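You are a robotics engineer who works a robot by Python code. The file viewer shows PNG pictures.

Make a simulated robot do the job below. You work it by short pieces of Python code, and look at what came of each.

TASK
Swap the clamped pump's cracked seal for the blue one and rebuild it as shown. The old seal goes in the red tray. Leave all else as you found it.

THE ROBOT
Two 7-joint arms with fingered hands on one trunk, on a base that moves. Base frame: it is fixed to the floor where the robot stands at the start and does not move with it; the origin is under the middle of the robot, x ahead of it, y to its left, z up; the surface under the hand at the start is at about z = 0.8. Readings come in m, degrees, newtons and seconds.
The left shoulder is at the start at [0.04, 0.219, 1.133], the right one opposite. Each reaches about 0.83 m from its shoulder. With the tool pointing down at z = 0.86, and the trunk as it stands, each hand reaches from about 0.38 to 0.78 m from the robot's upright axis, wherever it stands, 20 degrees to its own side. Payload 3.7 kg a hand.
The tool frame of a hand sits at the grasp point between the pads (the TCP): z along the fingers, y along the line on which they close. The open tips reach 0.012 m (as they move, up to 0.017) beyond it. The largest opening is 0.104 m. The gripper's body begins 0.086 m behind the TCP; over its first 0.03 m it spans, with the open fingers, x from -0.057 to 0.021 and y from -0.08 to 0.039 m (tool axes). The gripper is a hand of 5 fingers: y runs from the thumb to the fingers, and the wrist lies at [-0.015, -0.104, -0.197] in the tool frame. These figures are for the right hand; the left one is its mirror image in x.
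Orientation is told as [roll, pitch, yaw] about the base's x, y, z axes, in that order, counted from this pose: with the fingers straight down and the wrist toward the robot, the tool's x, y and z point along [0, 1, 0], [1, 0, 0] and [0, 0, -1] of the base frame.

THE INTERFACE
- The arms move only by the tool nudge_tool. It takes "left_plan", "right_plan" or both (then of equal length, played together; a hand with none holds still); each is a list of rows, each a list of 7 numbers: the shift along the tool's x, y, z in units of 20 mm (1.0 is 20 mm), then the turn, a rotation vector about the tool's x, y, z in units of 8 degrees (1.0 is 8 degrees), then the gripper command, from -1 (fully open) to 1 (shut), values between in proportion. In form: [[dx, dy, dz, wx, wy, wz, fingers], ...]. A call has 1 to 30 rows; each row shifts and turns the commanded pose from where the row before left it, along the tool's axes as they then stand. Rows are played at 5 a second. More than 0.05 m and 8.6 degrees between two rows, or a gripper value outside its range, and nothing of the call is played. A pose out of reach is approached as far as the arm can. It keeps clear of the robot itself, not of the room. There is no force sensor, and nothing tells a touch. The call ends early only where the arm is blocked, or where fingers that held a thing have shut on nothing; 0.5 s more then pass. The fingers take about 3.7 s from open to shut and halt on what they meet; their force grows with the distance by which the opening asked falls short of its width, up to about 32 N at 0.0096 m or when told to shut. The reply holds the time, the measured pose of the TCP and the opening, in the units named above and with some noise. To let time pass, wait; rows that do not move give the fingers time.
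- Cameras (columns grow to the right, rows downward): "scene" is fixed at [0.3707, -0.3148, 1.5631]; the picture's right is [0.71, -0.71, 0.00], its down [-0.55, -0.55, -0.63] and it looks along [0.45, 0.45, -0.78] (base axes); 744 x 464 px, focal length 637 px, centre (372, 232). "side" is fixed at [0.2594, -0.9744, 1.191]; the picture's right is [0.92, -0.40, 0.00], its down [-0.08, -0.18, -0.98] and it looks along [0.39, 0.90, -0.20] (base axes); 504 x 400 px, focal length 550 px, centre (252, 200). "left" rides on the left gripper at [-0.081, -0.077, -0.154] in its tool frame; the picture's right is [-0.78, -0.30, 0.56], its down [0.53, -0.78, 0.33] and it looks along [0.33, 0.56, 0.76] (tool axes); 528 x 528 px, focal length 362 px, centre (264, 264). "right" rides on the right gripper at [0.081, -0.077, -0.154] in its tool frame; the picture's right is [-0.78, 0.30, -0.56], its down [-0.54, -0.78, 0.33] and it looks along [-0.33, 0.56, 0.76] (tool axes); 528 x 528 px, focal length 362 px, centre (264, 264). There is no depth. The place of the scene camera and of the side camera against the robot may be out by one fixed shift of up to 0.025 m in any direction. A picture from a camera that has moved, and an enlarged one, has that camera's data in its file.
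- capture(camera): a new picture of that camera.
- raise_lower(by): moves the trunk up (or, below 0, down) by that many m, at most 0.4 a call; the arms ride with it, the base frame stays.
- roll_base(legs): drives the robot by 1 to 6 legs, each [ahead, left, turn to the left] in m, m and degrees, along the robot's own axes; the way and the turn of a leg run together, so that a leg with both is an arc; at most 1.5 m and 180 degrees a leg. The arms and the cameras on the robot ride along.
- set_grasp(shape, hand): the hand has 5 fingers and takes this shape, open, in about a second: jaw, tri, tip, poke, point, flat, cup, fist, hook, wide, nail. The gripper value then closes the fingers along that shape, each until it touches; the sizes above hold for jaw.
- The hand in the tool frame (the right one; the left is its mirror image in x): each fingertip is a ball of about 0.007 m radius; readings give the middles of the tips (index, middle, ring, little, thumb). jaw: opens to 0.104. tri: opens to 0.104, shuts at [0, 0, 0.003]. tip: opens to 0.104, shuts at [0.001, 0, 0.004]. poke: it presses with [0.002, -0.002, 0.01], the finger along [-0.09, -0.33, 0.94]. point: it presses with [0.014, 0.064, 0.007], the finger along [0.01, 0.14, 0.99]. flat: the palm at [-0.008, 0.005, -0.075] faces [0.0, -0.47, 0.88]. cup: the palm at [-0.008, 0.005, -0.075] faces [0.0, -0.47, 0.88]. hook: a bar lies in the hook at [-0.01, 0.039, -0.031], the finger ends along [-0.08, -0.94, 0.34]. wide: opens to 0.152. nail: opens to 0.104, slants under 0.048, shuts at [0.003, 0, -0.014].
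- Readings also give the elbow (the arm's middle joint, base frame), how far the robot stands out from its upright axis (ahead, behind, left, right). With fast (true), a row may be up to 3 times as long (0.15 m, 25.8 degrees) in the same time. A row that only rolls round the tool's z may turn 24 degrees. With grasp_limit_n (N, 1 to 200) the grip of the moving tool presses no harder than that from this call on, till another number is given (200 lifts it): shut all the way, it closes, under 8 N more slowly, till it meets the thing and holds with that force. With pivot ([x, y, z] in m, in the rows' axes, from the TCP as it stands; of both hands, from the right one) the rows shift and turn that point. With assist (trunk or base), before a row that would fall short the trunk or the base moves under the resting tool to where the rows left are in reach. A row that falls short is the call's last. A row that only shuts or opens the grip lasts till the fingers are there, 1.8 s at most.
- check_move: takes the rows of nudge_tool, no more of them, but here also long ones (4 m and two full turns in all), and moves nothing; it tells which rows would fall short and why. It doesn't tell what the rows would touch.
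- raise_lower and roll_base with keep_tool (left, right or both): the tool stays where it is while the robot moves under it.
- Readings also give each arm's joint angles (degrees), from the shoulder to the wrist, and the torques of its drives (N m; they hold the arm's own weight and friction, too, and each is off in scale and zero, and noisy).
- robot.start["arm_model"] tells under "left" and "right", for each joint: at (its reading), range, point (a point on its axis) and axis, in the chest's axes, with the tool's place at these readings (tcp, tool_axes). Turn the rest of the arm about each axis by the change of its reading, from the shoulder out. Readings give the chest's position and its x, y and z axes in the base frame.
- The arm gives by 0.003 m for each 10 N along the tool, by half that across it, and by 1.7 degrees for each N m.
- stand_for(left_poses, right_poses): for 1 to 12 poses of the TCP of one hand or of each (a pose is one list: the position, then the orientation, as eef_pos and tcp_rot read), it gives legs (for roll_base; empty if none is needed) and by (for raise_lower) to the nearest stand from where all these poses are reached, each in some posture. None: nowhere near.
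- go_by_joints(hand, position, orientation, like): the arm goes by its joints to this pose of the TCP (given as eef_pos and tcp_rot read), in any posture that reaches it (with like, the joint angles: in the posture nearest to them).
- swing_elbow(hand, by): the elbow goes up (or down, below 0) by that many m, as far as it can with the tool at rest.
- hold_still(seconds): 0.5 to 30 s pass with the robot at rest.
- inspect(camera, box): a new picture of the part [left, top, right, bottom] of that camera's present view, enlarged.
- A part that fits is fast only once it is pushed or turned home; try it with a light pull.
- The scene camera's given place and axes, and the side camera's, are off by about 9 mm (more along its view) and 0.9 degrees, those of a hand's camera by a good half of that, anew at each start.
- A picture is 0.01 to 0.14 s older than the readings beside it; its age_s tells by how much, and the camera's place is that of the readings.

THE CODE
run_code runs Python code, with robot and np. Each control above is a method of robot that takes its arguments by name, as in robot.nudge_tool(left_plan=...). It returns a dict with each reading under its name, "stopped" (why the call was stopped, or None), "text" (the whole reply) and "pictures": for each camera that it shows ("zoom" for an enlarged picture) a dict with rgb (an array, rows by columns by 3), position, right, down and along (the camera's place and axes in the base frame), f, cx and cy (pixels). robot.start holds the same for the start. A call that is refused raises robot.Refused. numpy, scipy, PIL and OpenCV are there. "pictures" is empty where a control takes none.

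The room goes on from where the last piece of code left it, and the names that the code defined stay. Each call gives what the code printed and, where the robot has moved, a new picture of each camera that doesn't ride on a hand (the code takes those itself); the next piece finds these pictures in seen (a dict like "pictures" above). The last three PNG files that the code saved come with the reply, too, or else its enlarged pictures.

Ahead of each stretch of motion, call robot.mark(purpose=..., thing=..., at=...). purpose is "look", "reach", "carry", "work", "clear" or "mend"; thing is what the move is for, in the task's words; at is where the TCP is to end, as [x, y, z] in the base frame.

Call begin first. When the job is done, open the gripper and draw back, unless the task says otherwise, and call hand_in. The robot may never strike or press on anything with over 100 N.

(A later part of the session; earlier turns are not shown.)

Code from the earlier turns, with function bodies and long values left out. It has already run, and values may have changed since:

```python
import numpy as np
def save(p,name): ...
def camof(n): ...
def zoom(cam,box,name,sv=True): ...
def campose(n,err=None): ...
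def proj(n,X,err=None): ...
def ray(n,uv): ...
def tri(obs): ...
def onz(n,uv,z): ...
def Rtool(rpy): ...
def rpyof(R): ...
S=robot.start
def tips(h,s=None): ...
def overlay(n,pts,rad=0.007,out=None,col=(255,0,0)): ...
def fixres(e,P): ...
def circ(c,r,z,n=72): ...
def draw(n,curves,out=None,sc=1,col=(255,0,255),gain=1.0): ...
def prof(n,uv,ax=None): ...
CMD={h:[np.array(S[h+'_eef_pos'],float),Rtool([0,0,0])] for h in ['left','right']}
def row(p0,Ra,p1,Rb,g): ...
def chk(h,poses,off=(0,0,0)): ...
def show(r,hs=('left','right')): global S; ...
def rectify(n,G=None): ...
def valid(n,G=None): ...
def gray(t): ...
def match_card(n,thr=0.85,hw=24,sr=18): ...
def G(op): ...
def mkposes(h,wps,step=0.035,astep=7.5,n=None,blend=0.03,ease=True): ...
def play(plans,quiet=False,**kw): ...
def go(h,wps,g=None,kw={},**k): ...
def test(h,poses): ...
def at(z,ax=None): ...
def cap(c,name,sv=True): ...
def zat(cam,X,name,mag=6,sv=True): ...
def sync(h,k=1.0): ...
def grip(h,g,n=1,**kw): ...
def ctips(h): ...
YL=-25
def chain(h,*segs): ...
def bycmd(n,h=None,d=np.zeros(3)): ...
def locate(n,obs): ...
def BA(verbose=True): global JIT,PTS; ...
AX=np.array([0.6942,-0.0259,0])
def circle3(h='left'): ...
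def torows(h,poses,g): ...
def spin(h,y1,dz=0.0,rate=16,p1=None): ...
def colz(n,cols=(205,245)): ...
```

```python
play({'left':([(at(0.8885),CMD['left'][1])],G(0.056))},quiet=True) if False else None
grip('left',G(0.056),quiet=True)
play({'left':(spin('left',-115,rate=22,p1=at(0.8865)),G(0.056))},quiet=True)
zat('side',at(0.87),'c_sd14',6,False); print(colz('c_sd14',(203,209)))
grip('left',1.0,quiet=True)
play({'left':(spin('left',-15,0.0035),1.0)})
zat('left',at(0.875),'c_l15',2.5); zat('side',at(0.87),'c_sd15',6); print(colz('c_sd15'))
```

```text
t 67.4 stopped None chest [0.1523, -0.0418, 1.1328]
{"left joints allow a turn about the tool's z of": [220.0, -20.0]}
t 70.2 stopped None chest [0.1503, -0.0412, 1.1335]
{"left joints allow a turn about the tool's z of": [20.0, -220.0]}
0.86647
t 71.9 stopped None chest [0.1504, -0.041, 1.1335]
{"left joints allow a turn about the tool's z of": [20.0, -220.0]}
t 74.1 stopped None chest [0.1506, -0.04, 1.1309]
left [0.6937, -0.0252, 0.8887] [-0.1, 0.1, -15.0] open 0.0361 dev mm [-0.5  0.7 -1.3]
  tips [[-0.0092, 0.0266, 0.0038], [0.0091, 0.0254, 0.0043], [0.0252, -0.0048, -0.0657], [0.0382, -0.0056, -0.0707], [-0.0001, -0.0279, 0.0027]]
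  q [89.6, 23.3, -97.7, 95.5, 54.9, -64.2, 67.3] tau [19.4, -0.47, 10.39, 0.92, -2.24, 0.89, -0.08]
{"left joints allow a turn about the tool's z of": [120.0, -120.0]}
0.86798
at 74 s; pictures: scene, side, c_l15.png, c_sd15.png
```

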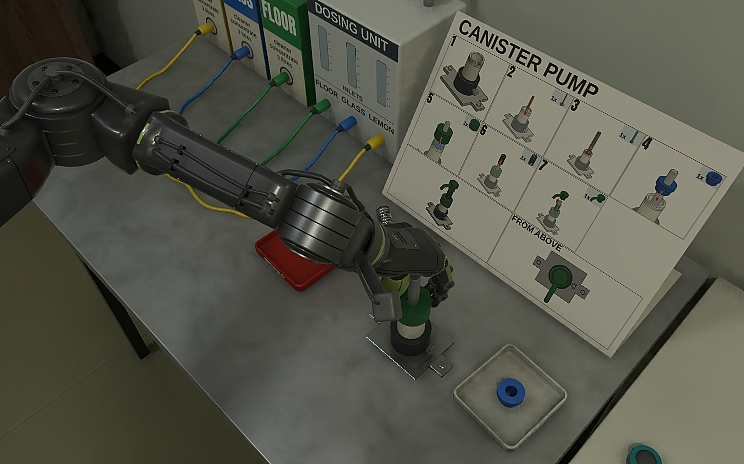

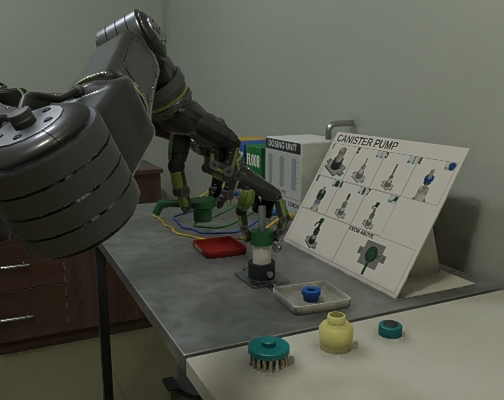

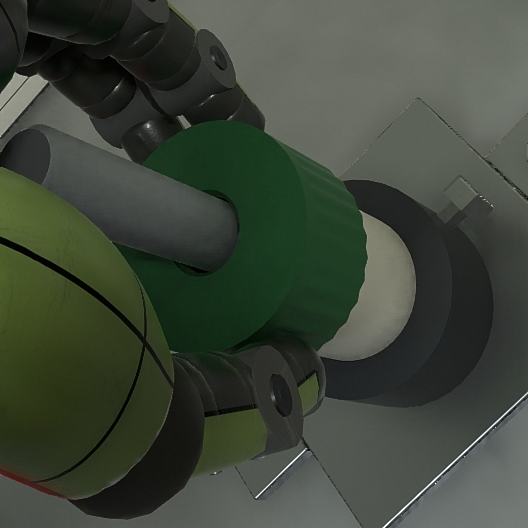

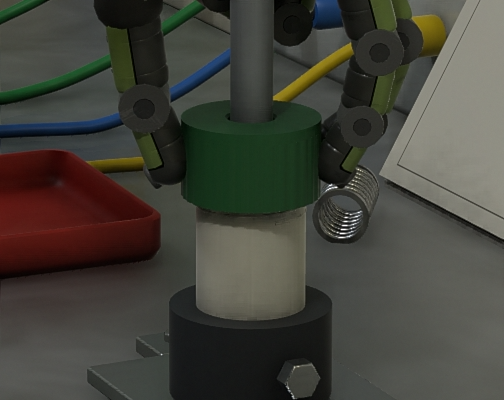

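```python
play({'left':(spin('left',80,0.0012),1.0)})
zat('left',at(0.875),'c_l16',2.5); zat('side',at(0.87),'c_sd16',6); print(colz('c_sd16',(203,230)))
print(S['right_fingertips'],S['right_opening'])
```

```text
t 75.9 stopped None chest [0.1508, -0.0416, 1.1337]
left [0.6975, -0.0263, 0.8936] [-0.5, 0.0, 79.9] open 0.0359 dev mm [ 3.3 -0.4  2.4]
  tips [[-0.0083, 0.0266, 0.0033], [0.0105, 0.0261, 0.0041], [0.0252, -0.0048, -0.0657], [0.0382, -0.0056, -0.0707], [0.0007, -0.0264, 0.0027]]
  q [85.9, -7.0, -91.9, 53.8, 62.5, -114.1, 136.1] tau [15.49, -0.26, 4.44, 1.7, -1.27, -0.27, -0.04]
{"left joints allow a turn about the tool's z of": [210.0, -20.0]}
code36:7: RuntimeWarning: divide by zero encountered in divide
  seg=c[k-3:k+4]; v=v0+k+4-np.sum((seg-lo)/(hi-lo))
numpy/_core/fromnumeric.py:86: RuntimeWarning: invalid value encountered in reduce
  return ufunc.reduce(obj, axis, dtype, out, **passkwargs)
code36:7: RuntimeWarning: invalid value encountered in divide
  seg=c[k-3:k+4]; v=v0+k+4-np.sum((seg-lo)/(hi-lo))
nan
[[0.009, 0.0195, 0.0038], [-0.0085, 0.0212, 0.0033], [-0.0246, -0.0041, -0.0661], [-0.0371, -0.0048, -0.0707], [0.0011, -0.0247, 0.0031]] 0.0297
at 76 s; pictures: scene, side, c_l16.png, c_sd16.png
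```

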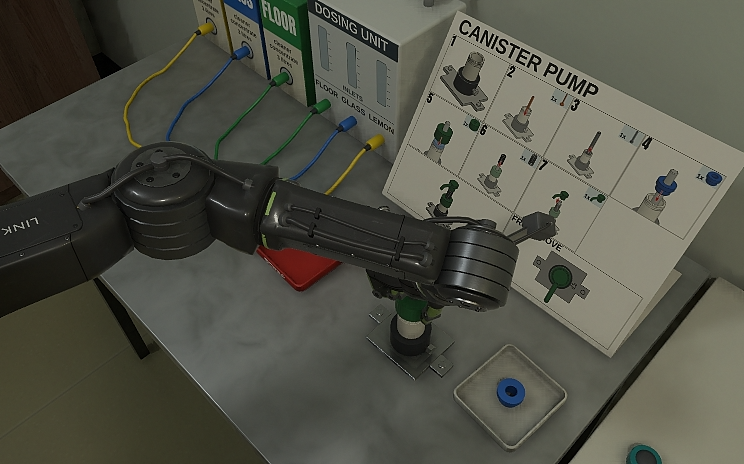

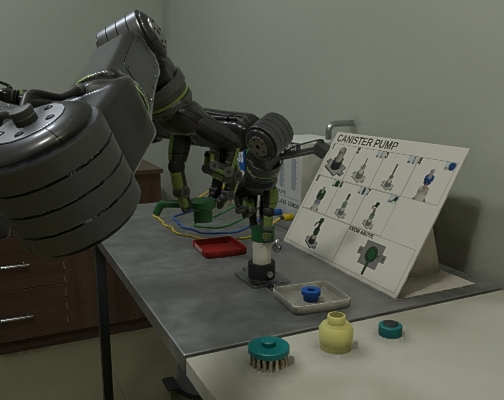

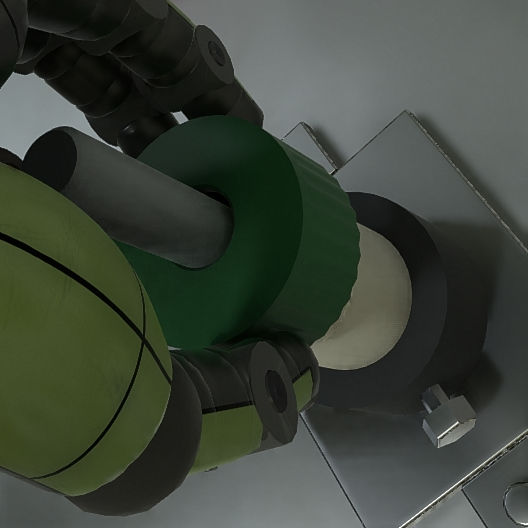

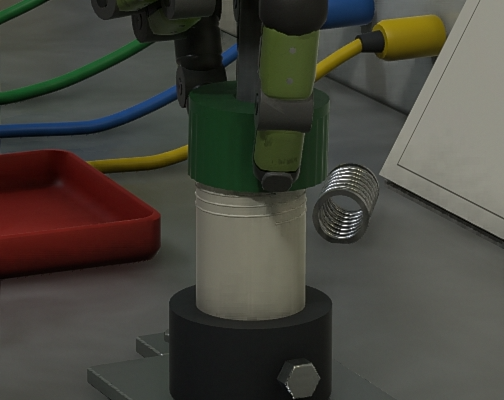

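```python
CMD['left'][0]=CMD['left'][0]+[0.0029,-0.0003,0.0018]
CP=np.array([0.595,0.03,0])
robot.mark(purpose='carry',thing='collar',at=[0.595,0.03,0.82])
ps=mkposes('left',[(at(0.896),76),(at(0.925),10)],blend=0.001,astep=8.3)
play({'left':(ps,1.0)})
zat('left',at(0.915),'c_l17',2.2); zat('side',at(0.905),'c_sd17',5); zat('scene',at(0.90),'c_sc17',5)
```

```text
t 78.6 stopped None chest [0.1505, -0.0414, 1.1319]
left [0.6923, -0.0255, 0.9246] [-0.2, -0.3, 10.2] open 0.0357 dev mm [-1.9  0.4 -0.4]
  tips [[-0.0093, 0.0273, 0.0042], [0.0105, 0.0261, 0.0041], [0.0252, -0.0048, -0.0657], [0.0382, -0.0056, -0.0707], [0.0001, -0.0253, 0.0032]]
  q [95.2, 16.6, -98.5, 93.9, 56.8, -82.1, 92.1] tau [14.67, -0.81, 7.49, 1.82, -0.89, 0.14, -0.16]
{"left joints allow a turn about the tool's z of": [150.0, -100.0]}
at 79 s; pictures: scene, side, c_l17.png, c_sd17.png, c_sc17.png
```

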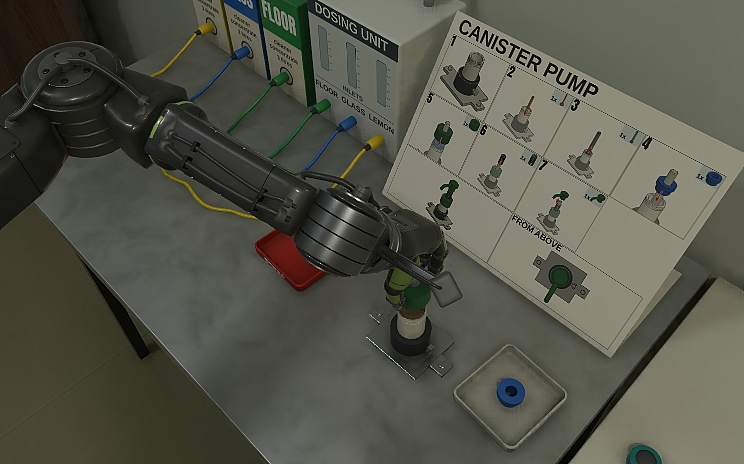

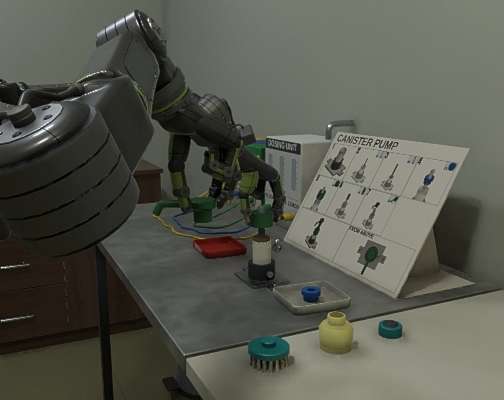

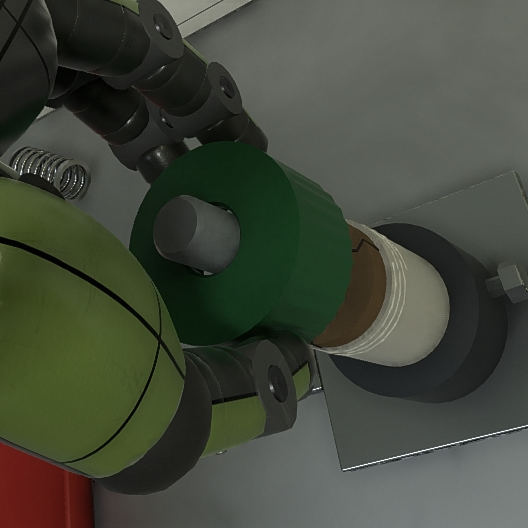

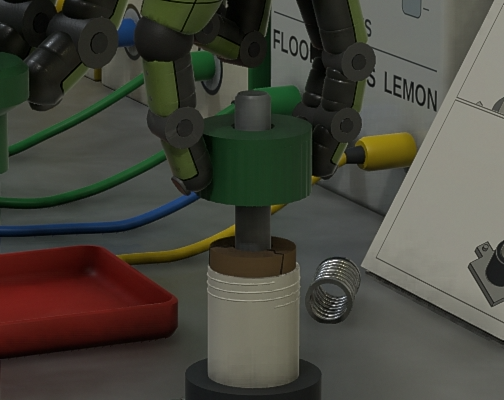

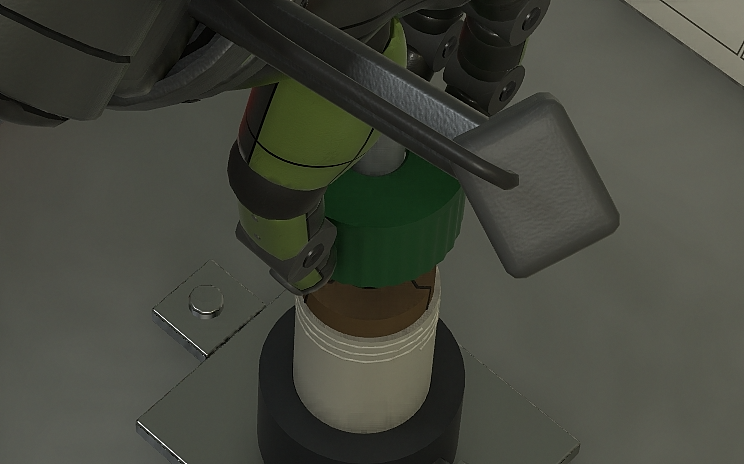

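```python
print(prof('c_sd17',(253,94)),prof('c_sd17',(312,128)),prof('c_sd17',(312,196)))
go('left',[(at(0.983),YL)],1.0,step=0.014)
zat('left',at(0.96),'c_l18',2.2); zat('side',at(0.935),'c_sd18',4); zat('scene',at(0.92),'c_sc18',5)
zat('side',at(0.87),'old_sd',6,False);zat('scene',at(0.90),'old_sc',6,False)
```

```text
(np.float64(-0.0003), np.float64(0.9481)) (np.float64(0.0226), np.float64(0.9348)) (np.float64(0.0228), np.float64(0.9076))
t 80.5 stopped None chest [0.1506, -0.0413, 1.1323]
left [0.6931, -0.0249, 0.9837] [0.2, 0.1, -24.6] open 0.0357 dev mm [-1.1  1.   0.7]
  tips [[-0.0093, 0.0273, 0.0042], [0.0105, 0.0261, 0.0041], [0.0252, -0.0048, -0.0657], [0.0382, -0.0056, -0.0707], [0.0001, -0.0253, 0.0032]]
  q [98.8, 25.6, -92.7, 95.0, 70.1, -64.9, 50.6] tau [15.06, -1.19, 8.18, 1.72, -0.52, 0.57, -0.12]
{"left joints allow a turn about the tool's z of": [110.0, -130.0]}
at 80 s; pictures: scene, side, c_l18.png, c_sd18.png, c_sc18.png
```

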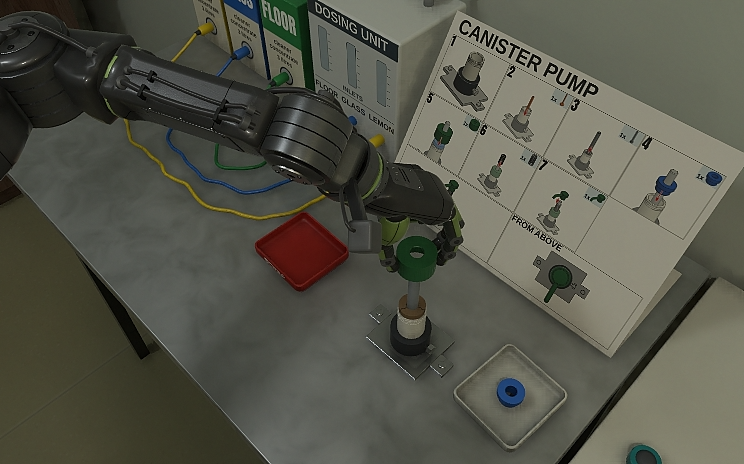

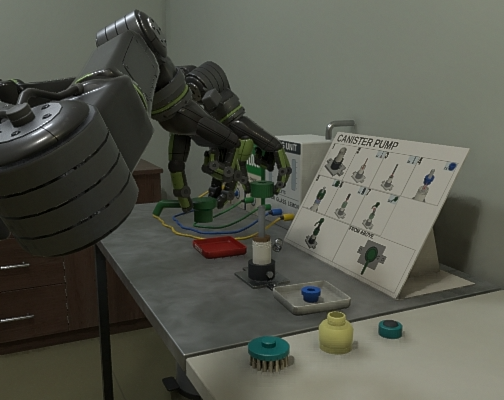

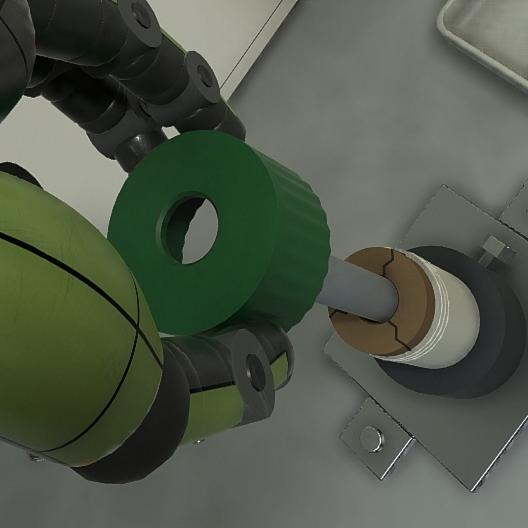

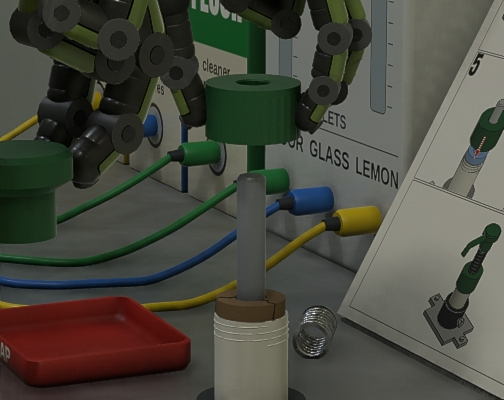

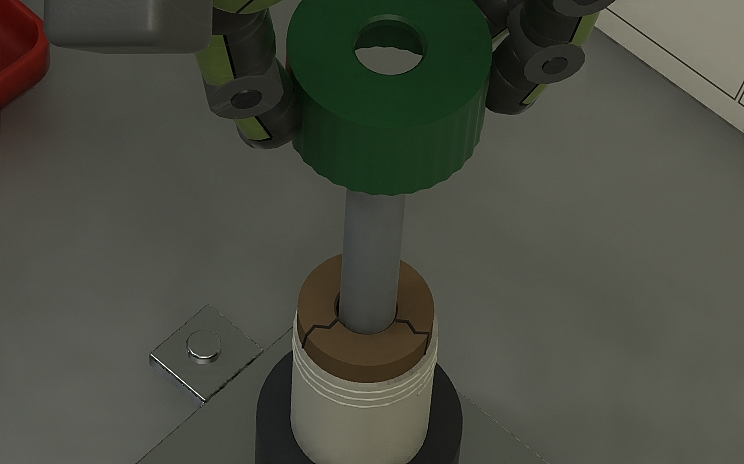

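```python
ct=tri([('c_sd18',(252,82)),('c_sc18',(390,45))]); print('collar top',ct,ct-CMD['left'][0])
print('rod top',prof('c_sd18',(251,176)),'seal top',prof('c_sd17',(210,246)),prof('c_sd17',(297,246)),'body top',prof('c_sd17',(207,267)),prof('c_sd17',(300,267)))
print('old seal centre',tri([('c_sd17',(253.5,246)),('c_sc18',(366,308))]))
zdown=0.80+0.0303-(ct[2]-CMD['left'][0][2]); print(zdown)
ps=mkposes('left',[(at(0.983,CP),YL),(at(zdown+0.005,CP),YL)],blend=0.06,step=0.03)
play({'left':(ps,1.0)})
zat('side',at(0.82,CP),'c_sd19',6); zat('scene',at(0.82,CP),'c_sc19',6); zat('left',at(0.81,CP),'c_l19',2.2)
```

```text
collar top [ 0.69420471 -0.02664179  0.99386287] [ 0.00000471 -0.00074179  0.01086287]
rod top (np.float64(-0.0002), np.float64(0.9476)) seal top (np.float64(-0.0171), np.float64(0.8872)) (np.float64(0.017), np.float64(0.8873)) body top (np.float64(-0.0183), np.float64(0.8787)) (np.float64(0.0182), np.float64(0.8788))
old seal centre [ 0.69402497 -0.02584423  0.88713455]
0.8194371253103357
t 82.9 stopped None chest [0.1512, -0.0402, 1.1336]
left [0.5935, 0.0304, 0.8245] [0.1, 0.2, -24.5] open 0.0363 dev mm [-1.5  0.4  0.1]
  tips [[-0.0092, 0.0266, 0.0044], [0.0105, 0.0261, 0.0041], [0.0252, -0.0048, -0.0657], [0.0382, -0.0056, -0.0707], [0.0006, -0.0257, 0.0029]]
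  q [82.1, 39.6, -103.4, 118.7, 39.9, -60.0, 70.3] tau [12.08, -1.08, 7.5, 3.61, -0.67, 0.42, -0.16]
{"left joints allow a turn about the tool's z of": [40.0, -120.0]}
at 83 s; pictures: scene, side, c_sd19.png, c_sc19.png, c_l19.png
```

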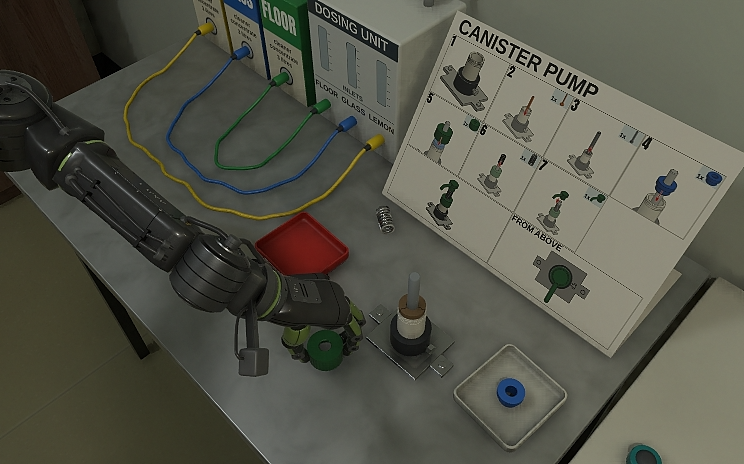

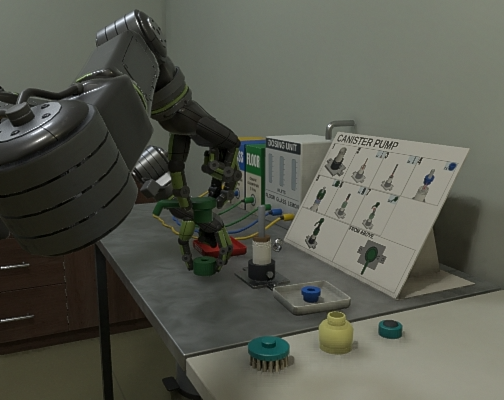

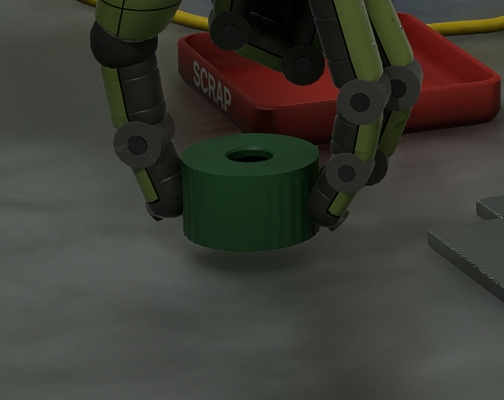

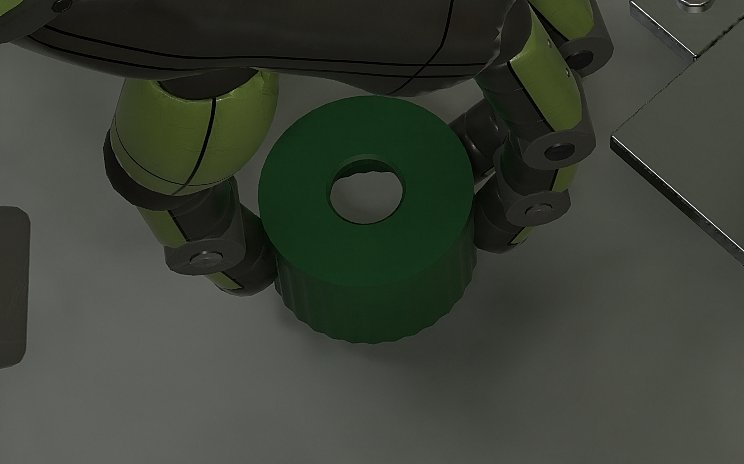

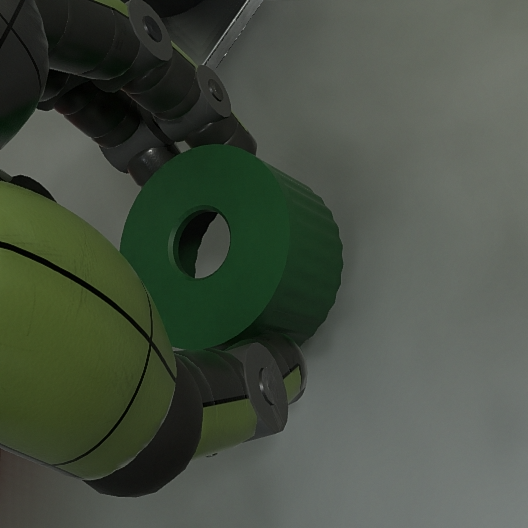

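```python
ct=tri([('c_sd19',(249.5,155)),('c_sc19',(366,190))]); print('collar top',ct,ct-CMD['left'][0])
CMD['left'][1]=Rtool([0.05,0.1,-24.6]); CMD['left'][0]=CMD['left'][0]+[-0.0005,0.0002,0]
go('left',[(at(0.8192,CP),YL)],1.0,n=2,kw=dict(quiet=True))
robot.mark(purpose='clear',thing='collar',at=[0.595,0.03,0.86])
grip('left',G(0.056))
robot.mark(purpose='reach',thing='cracked seal',at=[0.694,-0.026,0.888])
ps=mkposes('left',[(at(0.985,CP),YL),(at(0.985),YL),(at(0.895),YL)],blend=[0.06,(0.03,0.015)])
print(np.round([p for p,_ in ps],3))
play({'left':(ps,[G(0.056)]*4+[G(0.046)]*(len(ps)-4))})
zat('side',at(0.89),'o_sd',6); zat('scene',at(0.89),'o_sc',6); zat('left',at(0.885),'o_l',2.2)
for n in('o_sc','o_sd'): overlay(n,ctips('left'),0.0065)
```

```text
collar top [0.59524247 0.03133654 0.8351398 ] [0.00024247 0.00133654 0.01070267]
t 83.9 stopped None chest [0.1511, -0.0403, 1.1336]
{"left joints allow a turn about the tool's z of": [40.0, -120.0]}
t 85.2 stopped None chest [0.1511, -0.0402, 1.1336]
left [0.594, 0.0316, 0.8196] [0.0, -0.2, -25.1] open 0.0564 dev mm [-1.   1.6  0.4]
  tips [[-0.0095, 0.0354, 0.0044], [0.0091, 0.0345, 0.0039], [0.0247, -0.0064, -0.0577], [0.0369, -0.0079, -0.0642], [0.0003, -0.0359, 0.0029]]
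  q [81.1, 39.6, -103.6, 118.3, 38.6, -59.1, 70.2] tau [11.9, -0.81, 7.4, 3.7, -0.7, 0.47, -0.16]
{"left joints allow a turn about the tool's z of": [40.0, -120.0]}
[[ 0.595  0.03   0.834]
 [ 0.595  0.03   0.861]
 [ 0.595  0.03   0.893]
 [ 0.595  0.03   0.925]
 [ 0.6    0.027  0.956]
 [ 0.619  0.017  0.979]
 [ 0.646  0.001  0.985]
 [ 0.674 -0.014  0.985]
 [ 0.694 -0.026  0.969]
 [ 0.694 -0.026  0.937]
 [ 0.694 -0.026  0.909]
 [ 0.694 -0.026  0.895]]
t 88.0 stopped None chest [0.1515, -0.0408, 1.1316]
left [0.6911, -0.0252, 0.8957] [0.0, -0.2, -25.1] open 0.0458 dev mm [-3.1  0.7  0.7]
  tips [[-0.0089, 0.0301, 0.004], [0.0088, 0.03, 0.004], [0.0254, -0.0068, -0.0546], [0.0359, -0.0085, -0.0611], [0.0001, -0.0304, 0.0027]]
  q [90.8, 25.8, -98.2, 95.9, 59.5, -57.6, 55.8] tau [14.27, -0.71, 8.04, 2.5, -0.72, 0.69, -0.12]
{"left joints allow a turn about the tool's z of": [110.0, -130.0]}
at 88 s; pictures: scene, side, o_l.png, o_sc.png, o_sd.png
```

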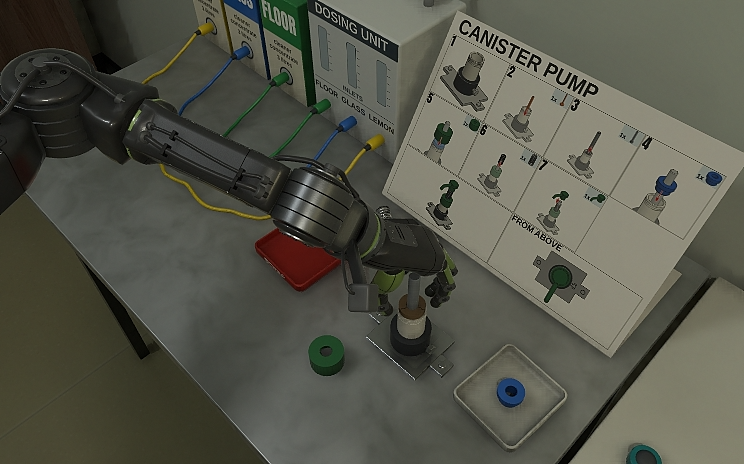

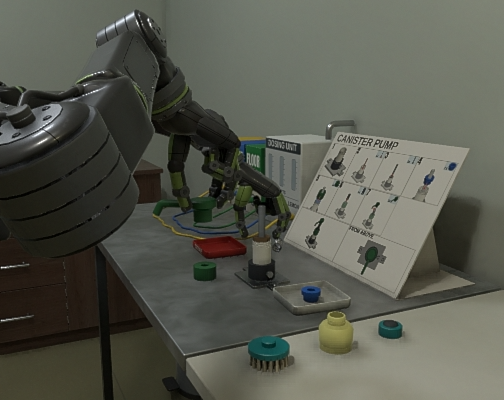

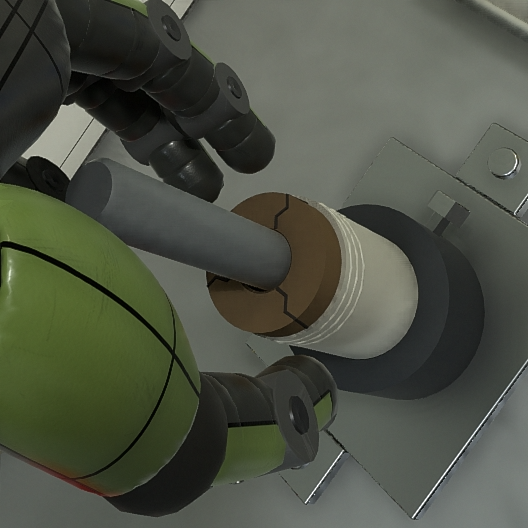

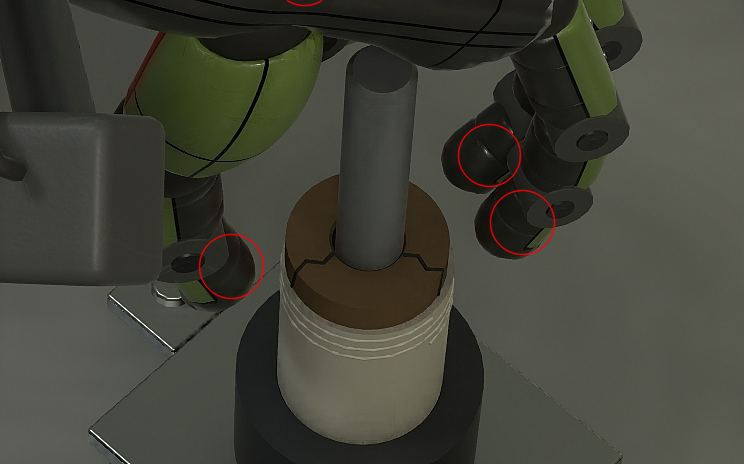

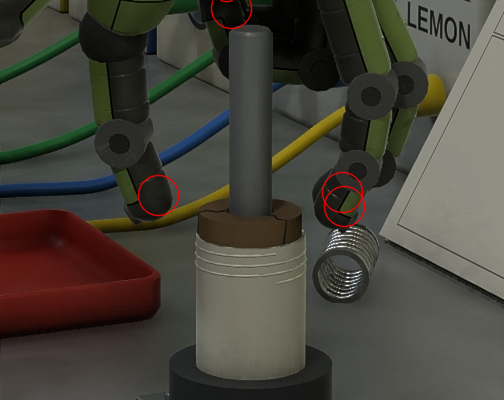

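```python
d=tri([('o_sc',(508,224)),('o_sd',(335,205))])-ctips('left')[0]; print(d)
CMD['left'][0]=CMD['left'][0]+[-0.0028,0.001,0.0003]
go('left',[(at(0.888),YL)],G(0.042),n=2)
grip('left',1.0,grasp_limit_n=16); print(circle3())
zat('side',at(0.89),'o_sd1',6); zat('scene',at(0.89),'o_sc1',6); zat('left',at(0.885),'o_l1',2.2)
```

```text
[-0.00248723  0.00153538  0.0003249 ]
t 88.8 stopped None chest [0.1514, -0.0406, 1.1316]
left [0.6946, -0.0254, 0.8877] [0.0, -0.2, -25.1] open 0.0424 dev mm [ 0.4  0.5 -0.3]
  tips [[-0.0092, 0.0279, 0.0039], [0.0081, 0.028, 0.0037], [0.0258, -0.0073, -0.0559], [0.0366, -0.0077, -0.0618], [0.0001, -0.028, 0.003]]
  q [89.8, 25.3, -98.4, 94.7, 58.9, -56.8, 55.5] tau [15.46, -0.82, 7.95, 2.72, -0.68, 0.57, -0.12]
{"left joints allow a turn about the tool's z of": [110.0, -130.0]}
t 90.3 stopped None chest [0.151, -0.0407, 1.1316]
left [0.6948, -0.0259, 0.888] [0.0, -0.2, -25.1] open 0.026 dev mm [0.6 0.  0. ]
  tips [[-0.0089, 0.0193, 0.0045], [0.0083, 0.0187, 0.0036], [0.0252, -0.0067, -0.0609], [0.0363, -0.0065, -0.0666], [0.0005, -0.0228, 0.0029]]
  q [89.9, 25.2, -98.4, 94.6, 58.9, -56.9, 55.4] tau [14.97, -1.1, 7.63, 1.96, -0.68, 0.58, -0.2]
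{"left joints allow a turn about the tool's z of": [110.0, -130.0]}
(array([-1., -1.]), np.float64(21.8))
at 90 s; pictures: scene, side, o_sd1.png, o_sc1.png, o_l1.png
```

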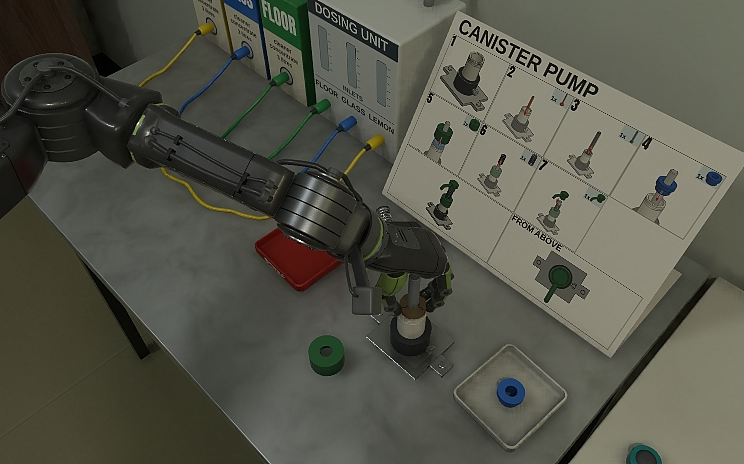

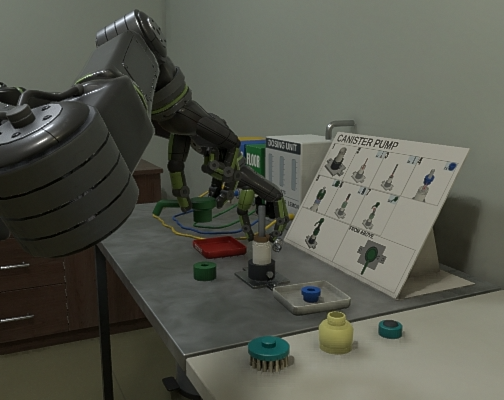

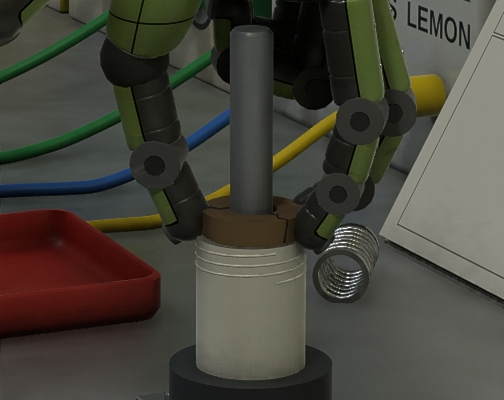

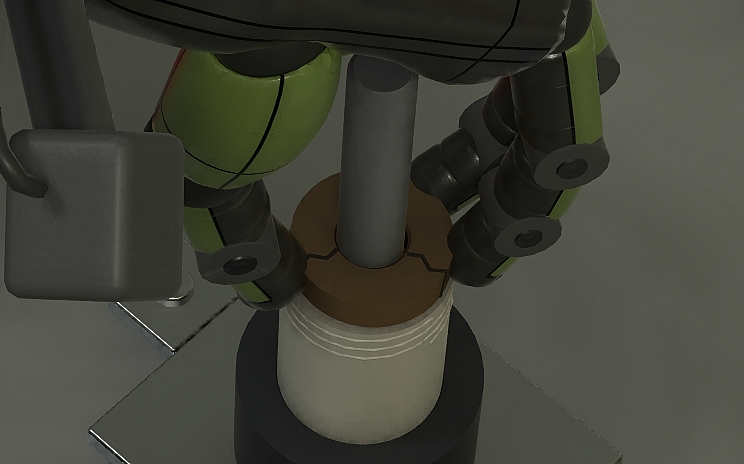

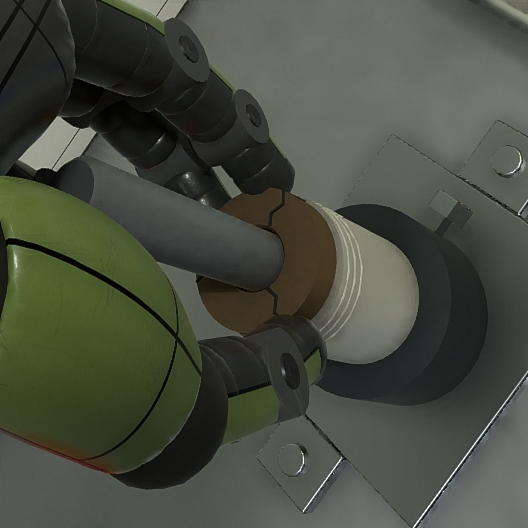

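```python
RT=np.array([0.683,0.184,0])
robot.mark(purpose='carry',thing='cracked seal',at=[0.683,0.184,0.825])
go('left',[(at(0.908)+[-0.0003,0,0],YL)],1.0,step=0.006)
zat('side',at(0.91),'o_sd2',6); zat('scene',at(0.91),'o_sc2',6); zat('left',at(0.905),'o_l2',2.2)
```

```text
t 91.7 stopped None chest [0.1514, -0.0407, 1.1316]
left [0.696, -0.0259, 0.9079] [0.0, -0.3, -25.1] open 0.0256 dev mm [ 2.1  0.  -0.1]
  tips [[-0.0089, 0.0193, 0.0045], [0.0083, 0.0187, 0.0036], [0.0252, -0.0042, -0.0656], [0.0366, -0.0053, -0.0709], [0.0005, -0.0228, 0.0029]]
  q [91.6, 25.5, -97.0, 95.0, 61.2, -58.5, 54.2] tau [15.3, -1.55, 8.05, 2.07, -0.52, 0.58, -0.2]
{"left joints allow a turn about the tool's z of": [110.0, -130.0]}
at 92 s; pictures: scene, side, o_sd2.png, o_sc2.png, o_l2.png
```

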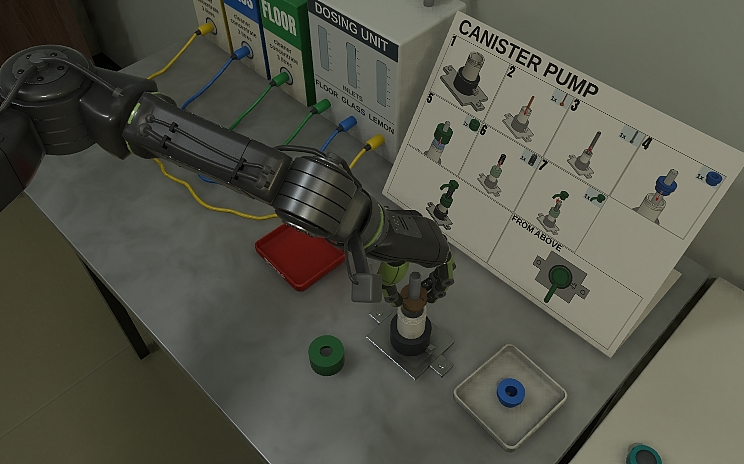

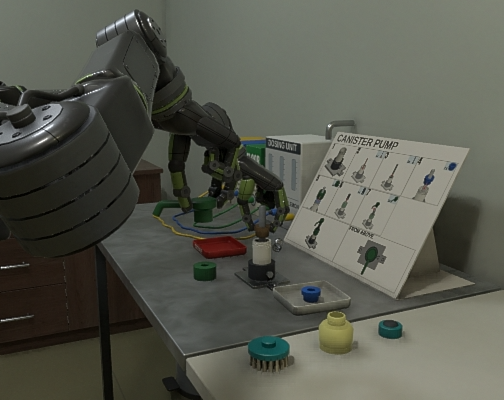

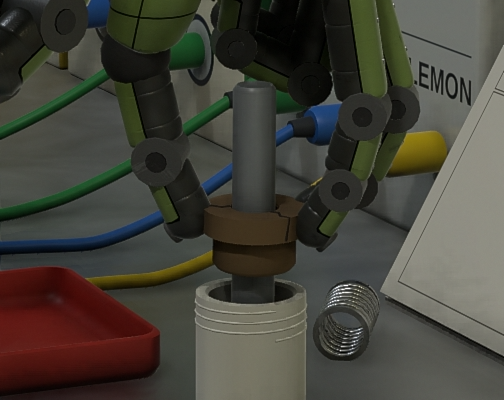

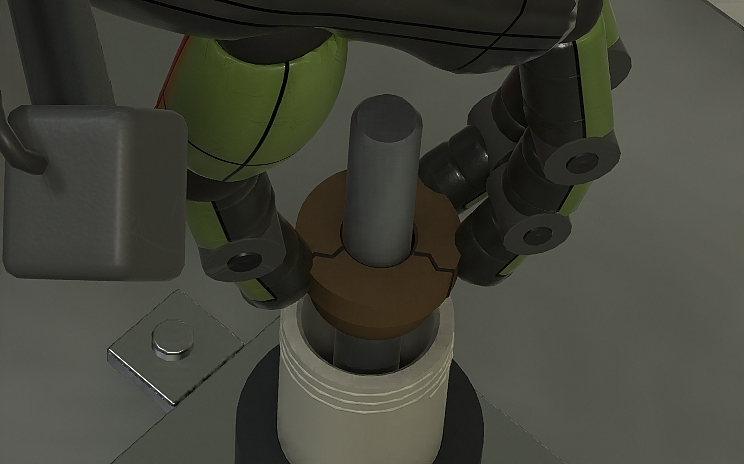

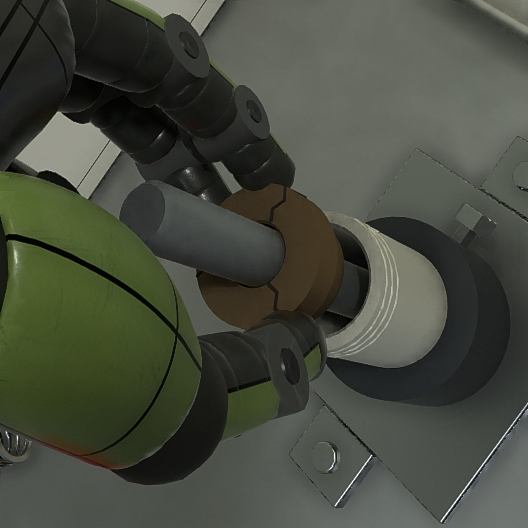

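```python
print('rod',tri([('o_sd2',(255,85)),('o_sc2',(386,119))])-AX)
CMD['left'][0]=CMD['left'][0]+[0.0014,-0.0002,0]
go('left',[(at(0.915),YL),(at(0.985),YL)],1.0,step=0.014,blend=0.002)
zat('side',at(0.94),'o_sd3',5); zat('scene',at(0.94),'o_sc3',5)
```

```text
rod [ 0.00103239 -0.0002667   0.94784628]
t 93.7 stopped None chest [0.1513, -0.0407, 1.1314]
left [0.6937, -0.0252, 0.9863] [0.0, -0.2, -25.2] open 0.0256 dev mm [-0.5  0.7  1.3]
  tips [[-0.0089, 0.0193, 0.0045], [0.0083, 0.0187, 0.0036], [0.0252, -0.0042, -0.0656], [0.0366, -0.0053, -0.0709], [0.0005, -0.0228, 0.0029]]
  q [99.2, 25.8, -93.0, 95.0, 70.6, -64.3, 50.1] tau [15.11, -0.52, 8.1, 1.96, -0.64, 0.66, -0.13]
{"left joints allow a turn about the tool's z of": [110.0, -130.0]}
at 94 s; pictures: scene, side, o_sd3.png, o_sc3.png
```

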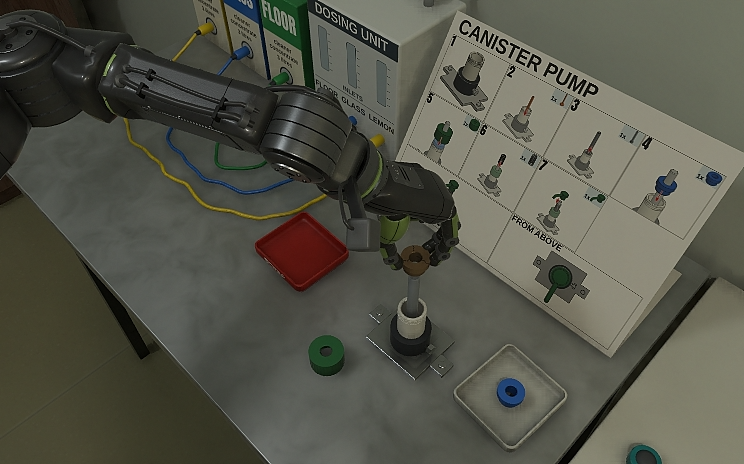

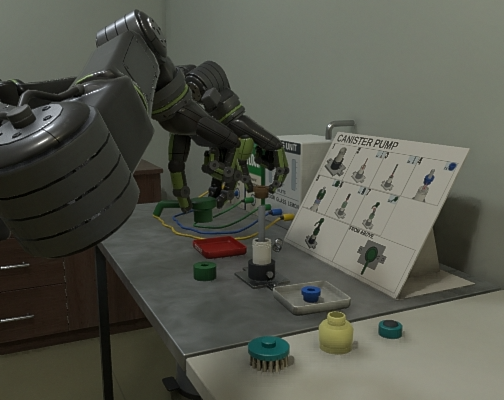

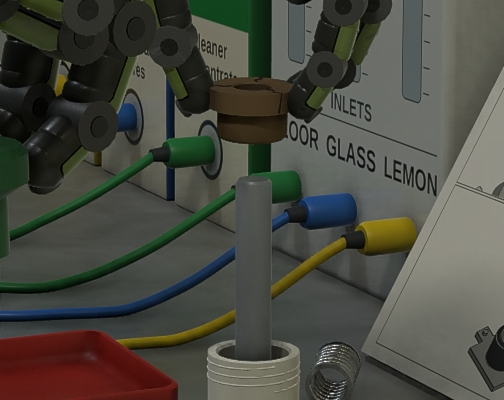

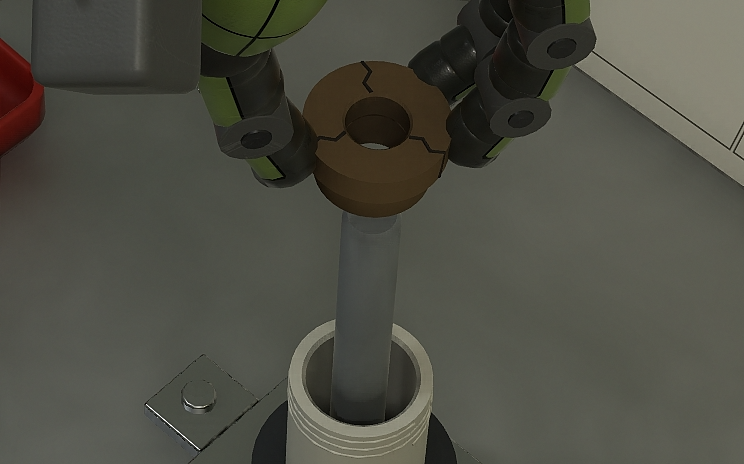

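```python
cs=[tri([('tray_sc',a),('tray_l0',b)]) for a,b in [((255,129),(60,310)),((433,280),(277,174)),((238,422),(390,365)),((63,260),(143,496))]]; print(np.round(cs,4)); RT=np.mean(cs,0)
st=tri([('o_sd3',(251,86)),('o_sc3',(377,121))]); print('seal top',st-CMD['left'][0])
ps=mkposes('left',[(at(0.985)+[0,0.06,0],YL),(at(0.90,RT),YL),(at(0.832,RT),YL)],blend=0.05)+[(at(0.827,RT),Rtool([0,0,YL])),(at(0.8245,RT),Rtool([0,0,YL]))]
print(test('left',ps))
play({'left':(ps,1.0)})
zat('side',at(0.82,RT),'o_sd4',6); zat('scene',at(0.82,RT),'o_sc4',5)
```

```text
[[0.7309 0.2376 0.8168]
 [0.729  0.1346 0.8173]
 [0.6387 0.1382 0.8142]
 [0.6396 0.2388 0.8162]]
seal top [-0.00118329 -0.00001567 -0.00024214]
every row is in reach
t 97.1 stopped None chest [0.1504, -0.0395, 1.1336]
left [0.6857, 0.1878, 0.8265] [-0.1, -0.1, -25.2] open 0.0245 dev mm [1.1 0.5 2. ]
  tips [[-0.0089, 0.0193, 0.0045], [0.0083, 0.0187, 0.0036], [0.0252, -0.0042, -0.0656], [0.0366, -0.0053, -0.0709], [-0.0016, -0.0224, 0.0031]]
  q [81.2, 55.5, -98.6, 98.9, 64.5, -41.0, 29.4] tau [11.81, -0.42, 8.08, 2.95, -0.4, 0.77, -0.14]
{"left joints allow a turn about the tool's z of": [160.0, -170.0]}
at 97 s; pictures: scene, side, o_sd4.png, o_sc4.png
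```

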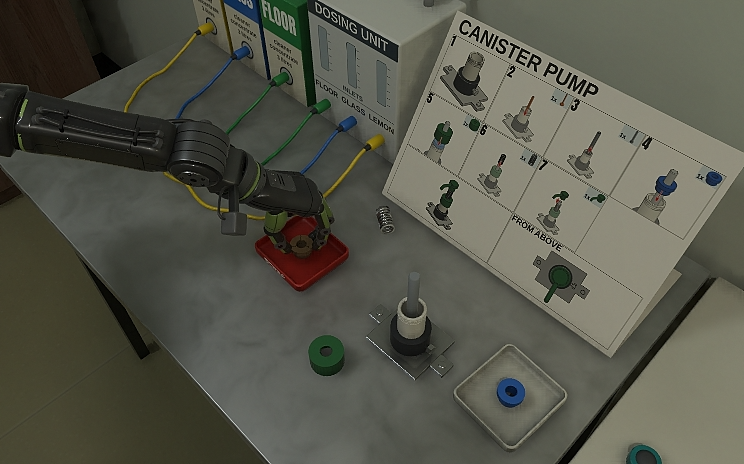

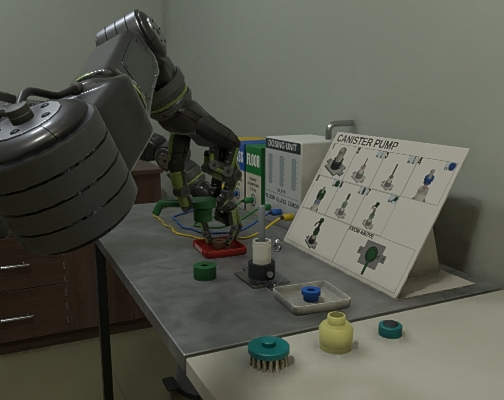

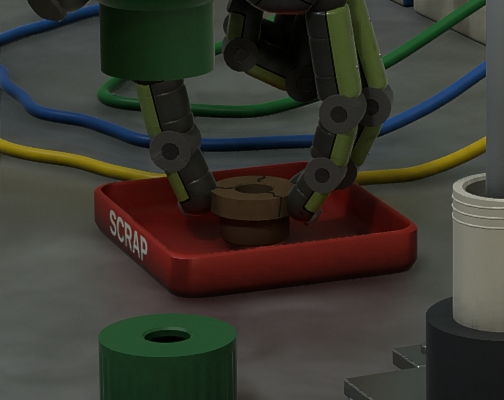

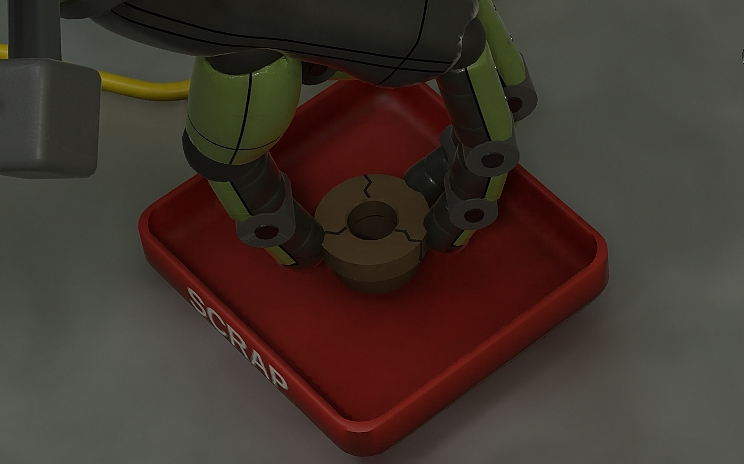

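```python
st=tri([('o_sd4',(254,188)),('o_sc4',(372,220))]); print('seal top',st,st-CMD['left'][0])
CMD['left'][0]=CMD['left'][0]+[0,0.0003,0.001]
go('left',[(CMD['left'][0]-[0,0,max(st[2]-0.8235,0)],YL)],1.0,n=1,kw=dict(quiet=True))
robot.mark(purpose='clear',thing='cracked seal',at=[0.685,0.187,0.87])
grip('left',G(0.044),quiet=True)
NS=PTS['seal'].copy()
robot.mark(purpose='reach',thing='blue seal',at=[0.722,-0.171,0.823])
ps=mkposes('left',[(at(0.92,RT),YL),([0.70,0.05,1.0],YL),([0.715,-0.11,1.0],YL),(at(0.92,NS),YL),(at(0.833,NS),YL)],blend=0.05,step=0.045)
print(test('left',ps)); print(np.round([p for p,_ in ps],3))
play({'left':(ps,G(0.046))})
zat('side',at(0.83,NS),'n_sd',6); zat('scene',at(0.82,NS),'n_sc',6); zat('left',at(0.82,NS),'n_l',2.2)
for n in('n_sc','n_sd'): overlay(n,ctips('left'),0.0065)
```

```text
seal top [0.68542535 0.18704701 0.82448717] [ 0.00087419 -0.00023817 -0.00001283]
t 97.7 stopped None chest [0.1505, -0.0396, 1.1336]
{"left joints allow a turn about the tool's z of": [160.0, -170.0]}
t 99.2 stopped None chest [0.1504, -0.0395, 1.1336]
{"left joints allow a turn about the tool's z of": [160.0, -170.0]}
every row is in reach
[[ 0.685  0.188  0.844]
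 [ 0.685  0.187  0.88 ]
 [ 0.686  0.173  0.92 ]
 [ 0.69   0.14   0.947]
 [ 0.694  0.104  0.969]
 [ 0.698  0.066  0.988]
 [ 0.702  0.024  0.998]
 [ 0.706 -0.018  1.   ]
 [ 0.71  -0.061  1.   ]
 [ 0.714 -0.102  0.991]
 [ 0.718 -0.136  0.966]
 [ 0.721 -0.159  0.93 ]
 [ 0.722 -0.17   0.889]
 [ 0.722 -0.171  0.852]
 [ 0.722 -0.171  0.833]]
t 103.1 stopped None chest [0.1517, -0.0425, 1.1336]
left [0.7214, -0.1748, 0.8304] [-0.1, -0.1, -25.2] open 0.045 dev mm [-0.7 -3.8 -2.6]
  tips [[-0.0095, 0.0302, 0.004], [0.0092, 0.0295, 0.0048], [0.0252, -0.0072, -0.0556], [0.0357, -0.0084, -0.0628], [-0.0001, -0.0299, 0.0029]]
  q [78.8, -2.7, -93.3, 63.3, 52.4, -56.5, 52.1] tau [16.52, -2.0, 6.8, 3.33, -0.56, 0.64, -0.16]
{"left joints allow a turn about the tool's z of": [60.0, -50.0]}
at 103 s; pictures: scene, side, n_l.png, n_sc.png, n_sd.png
```

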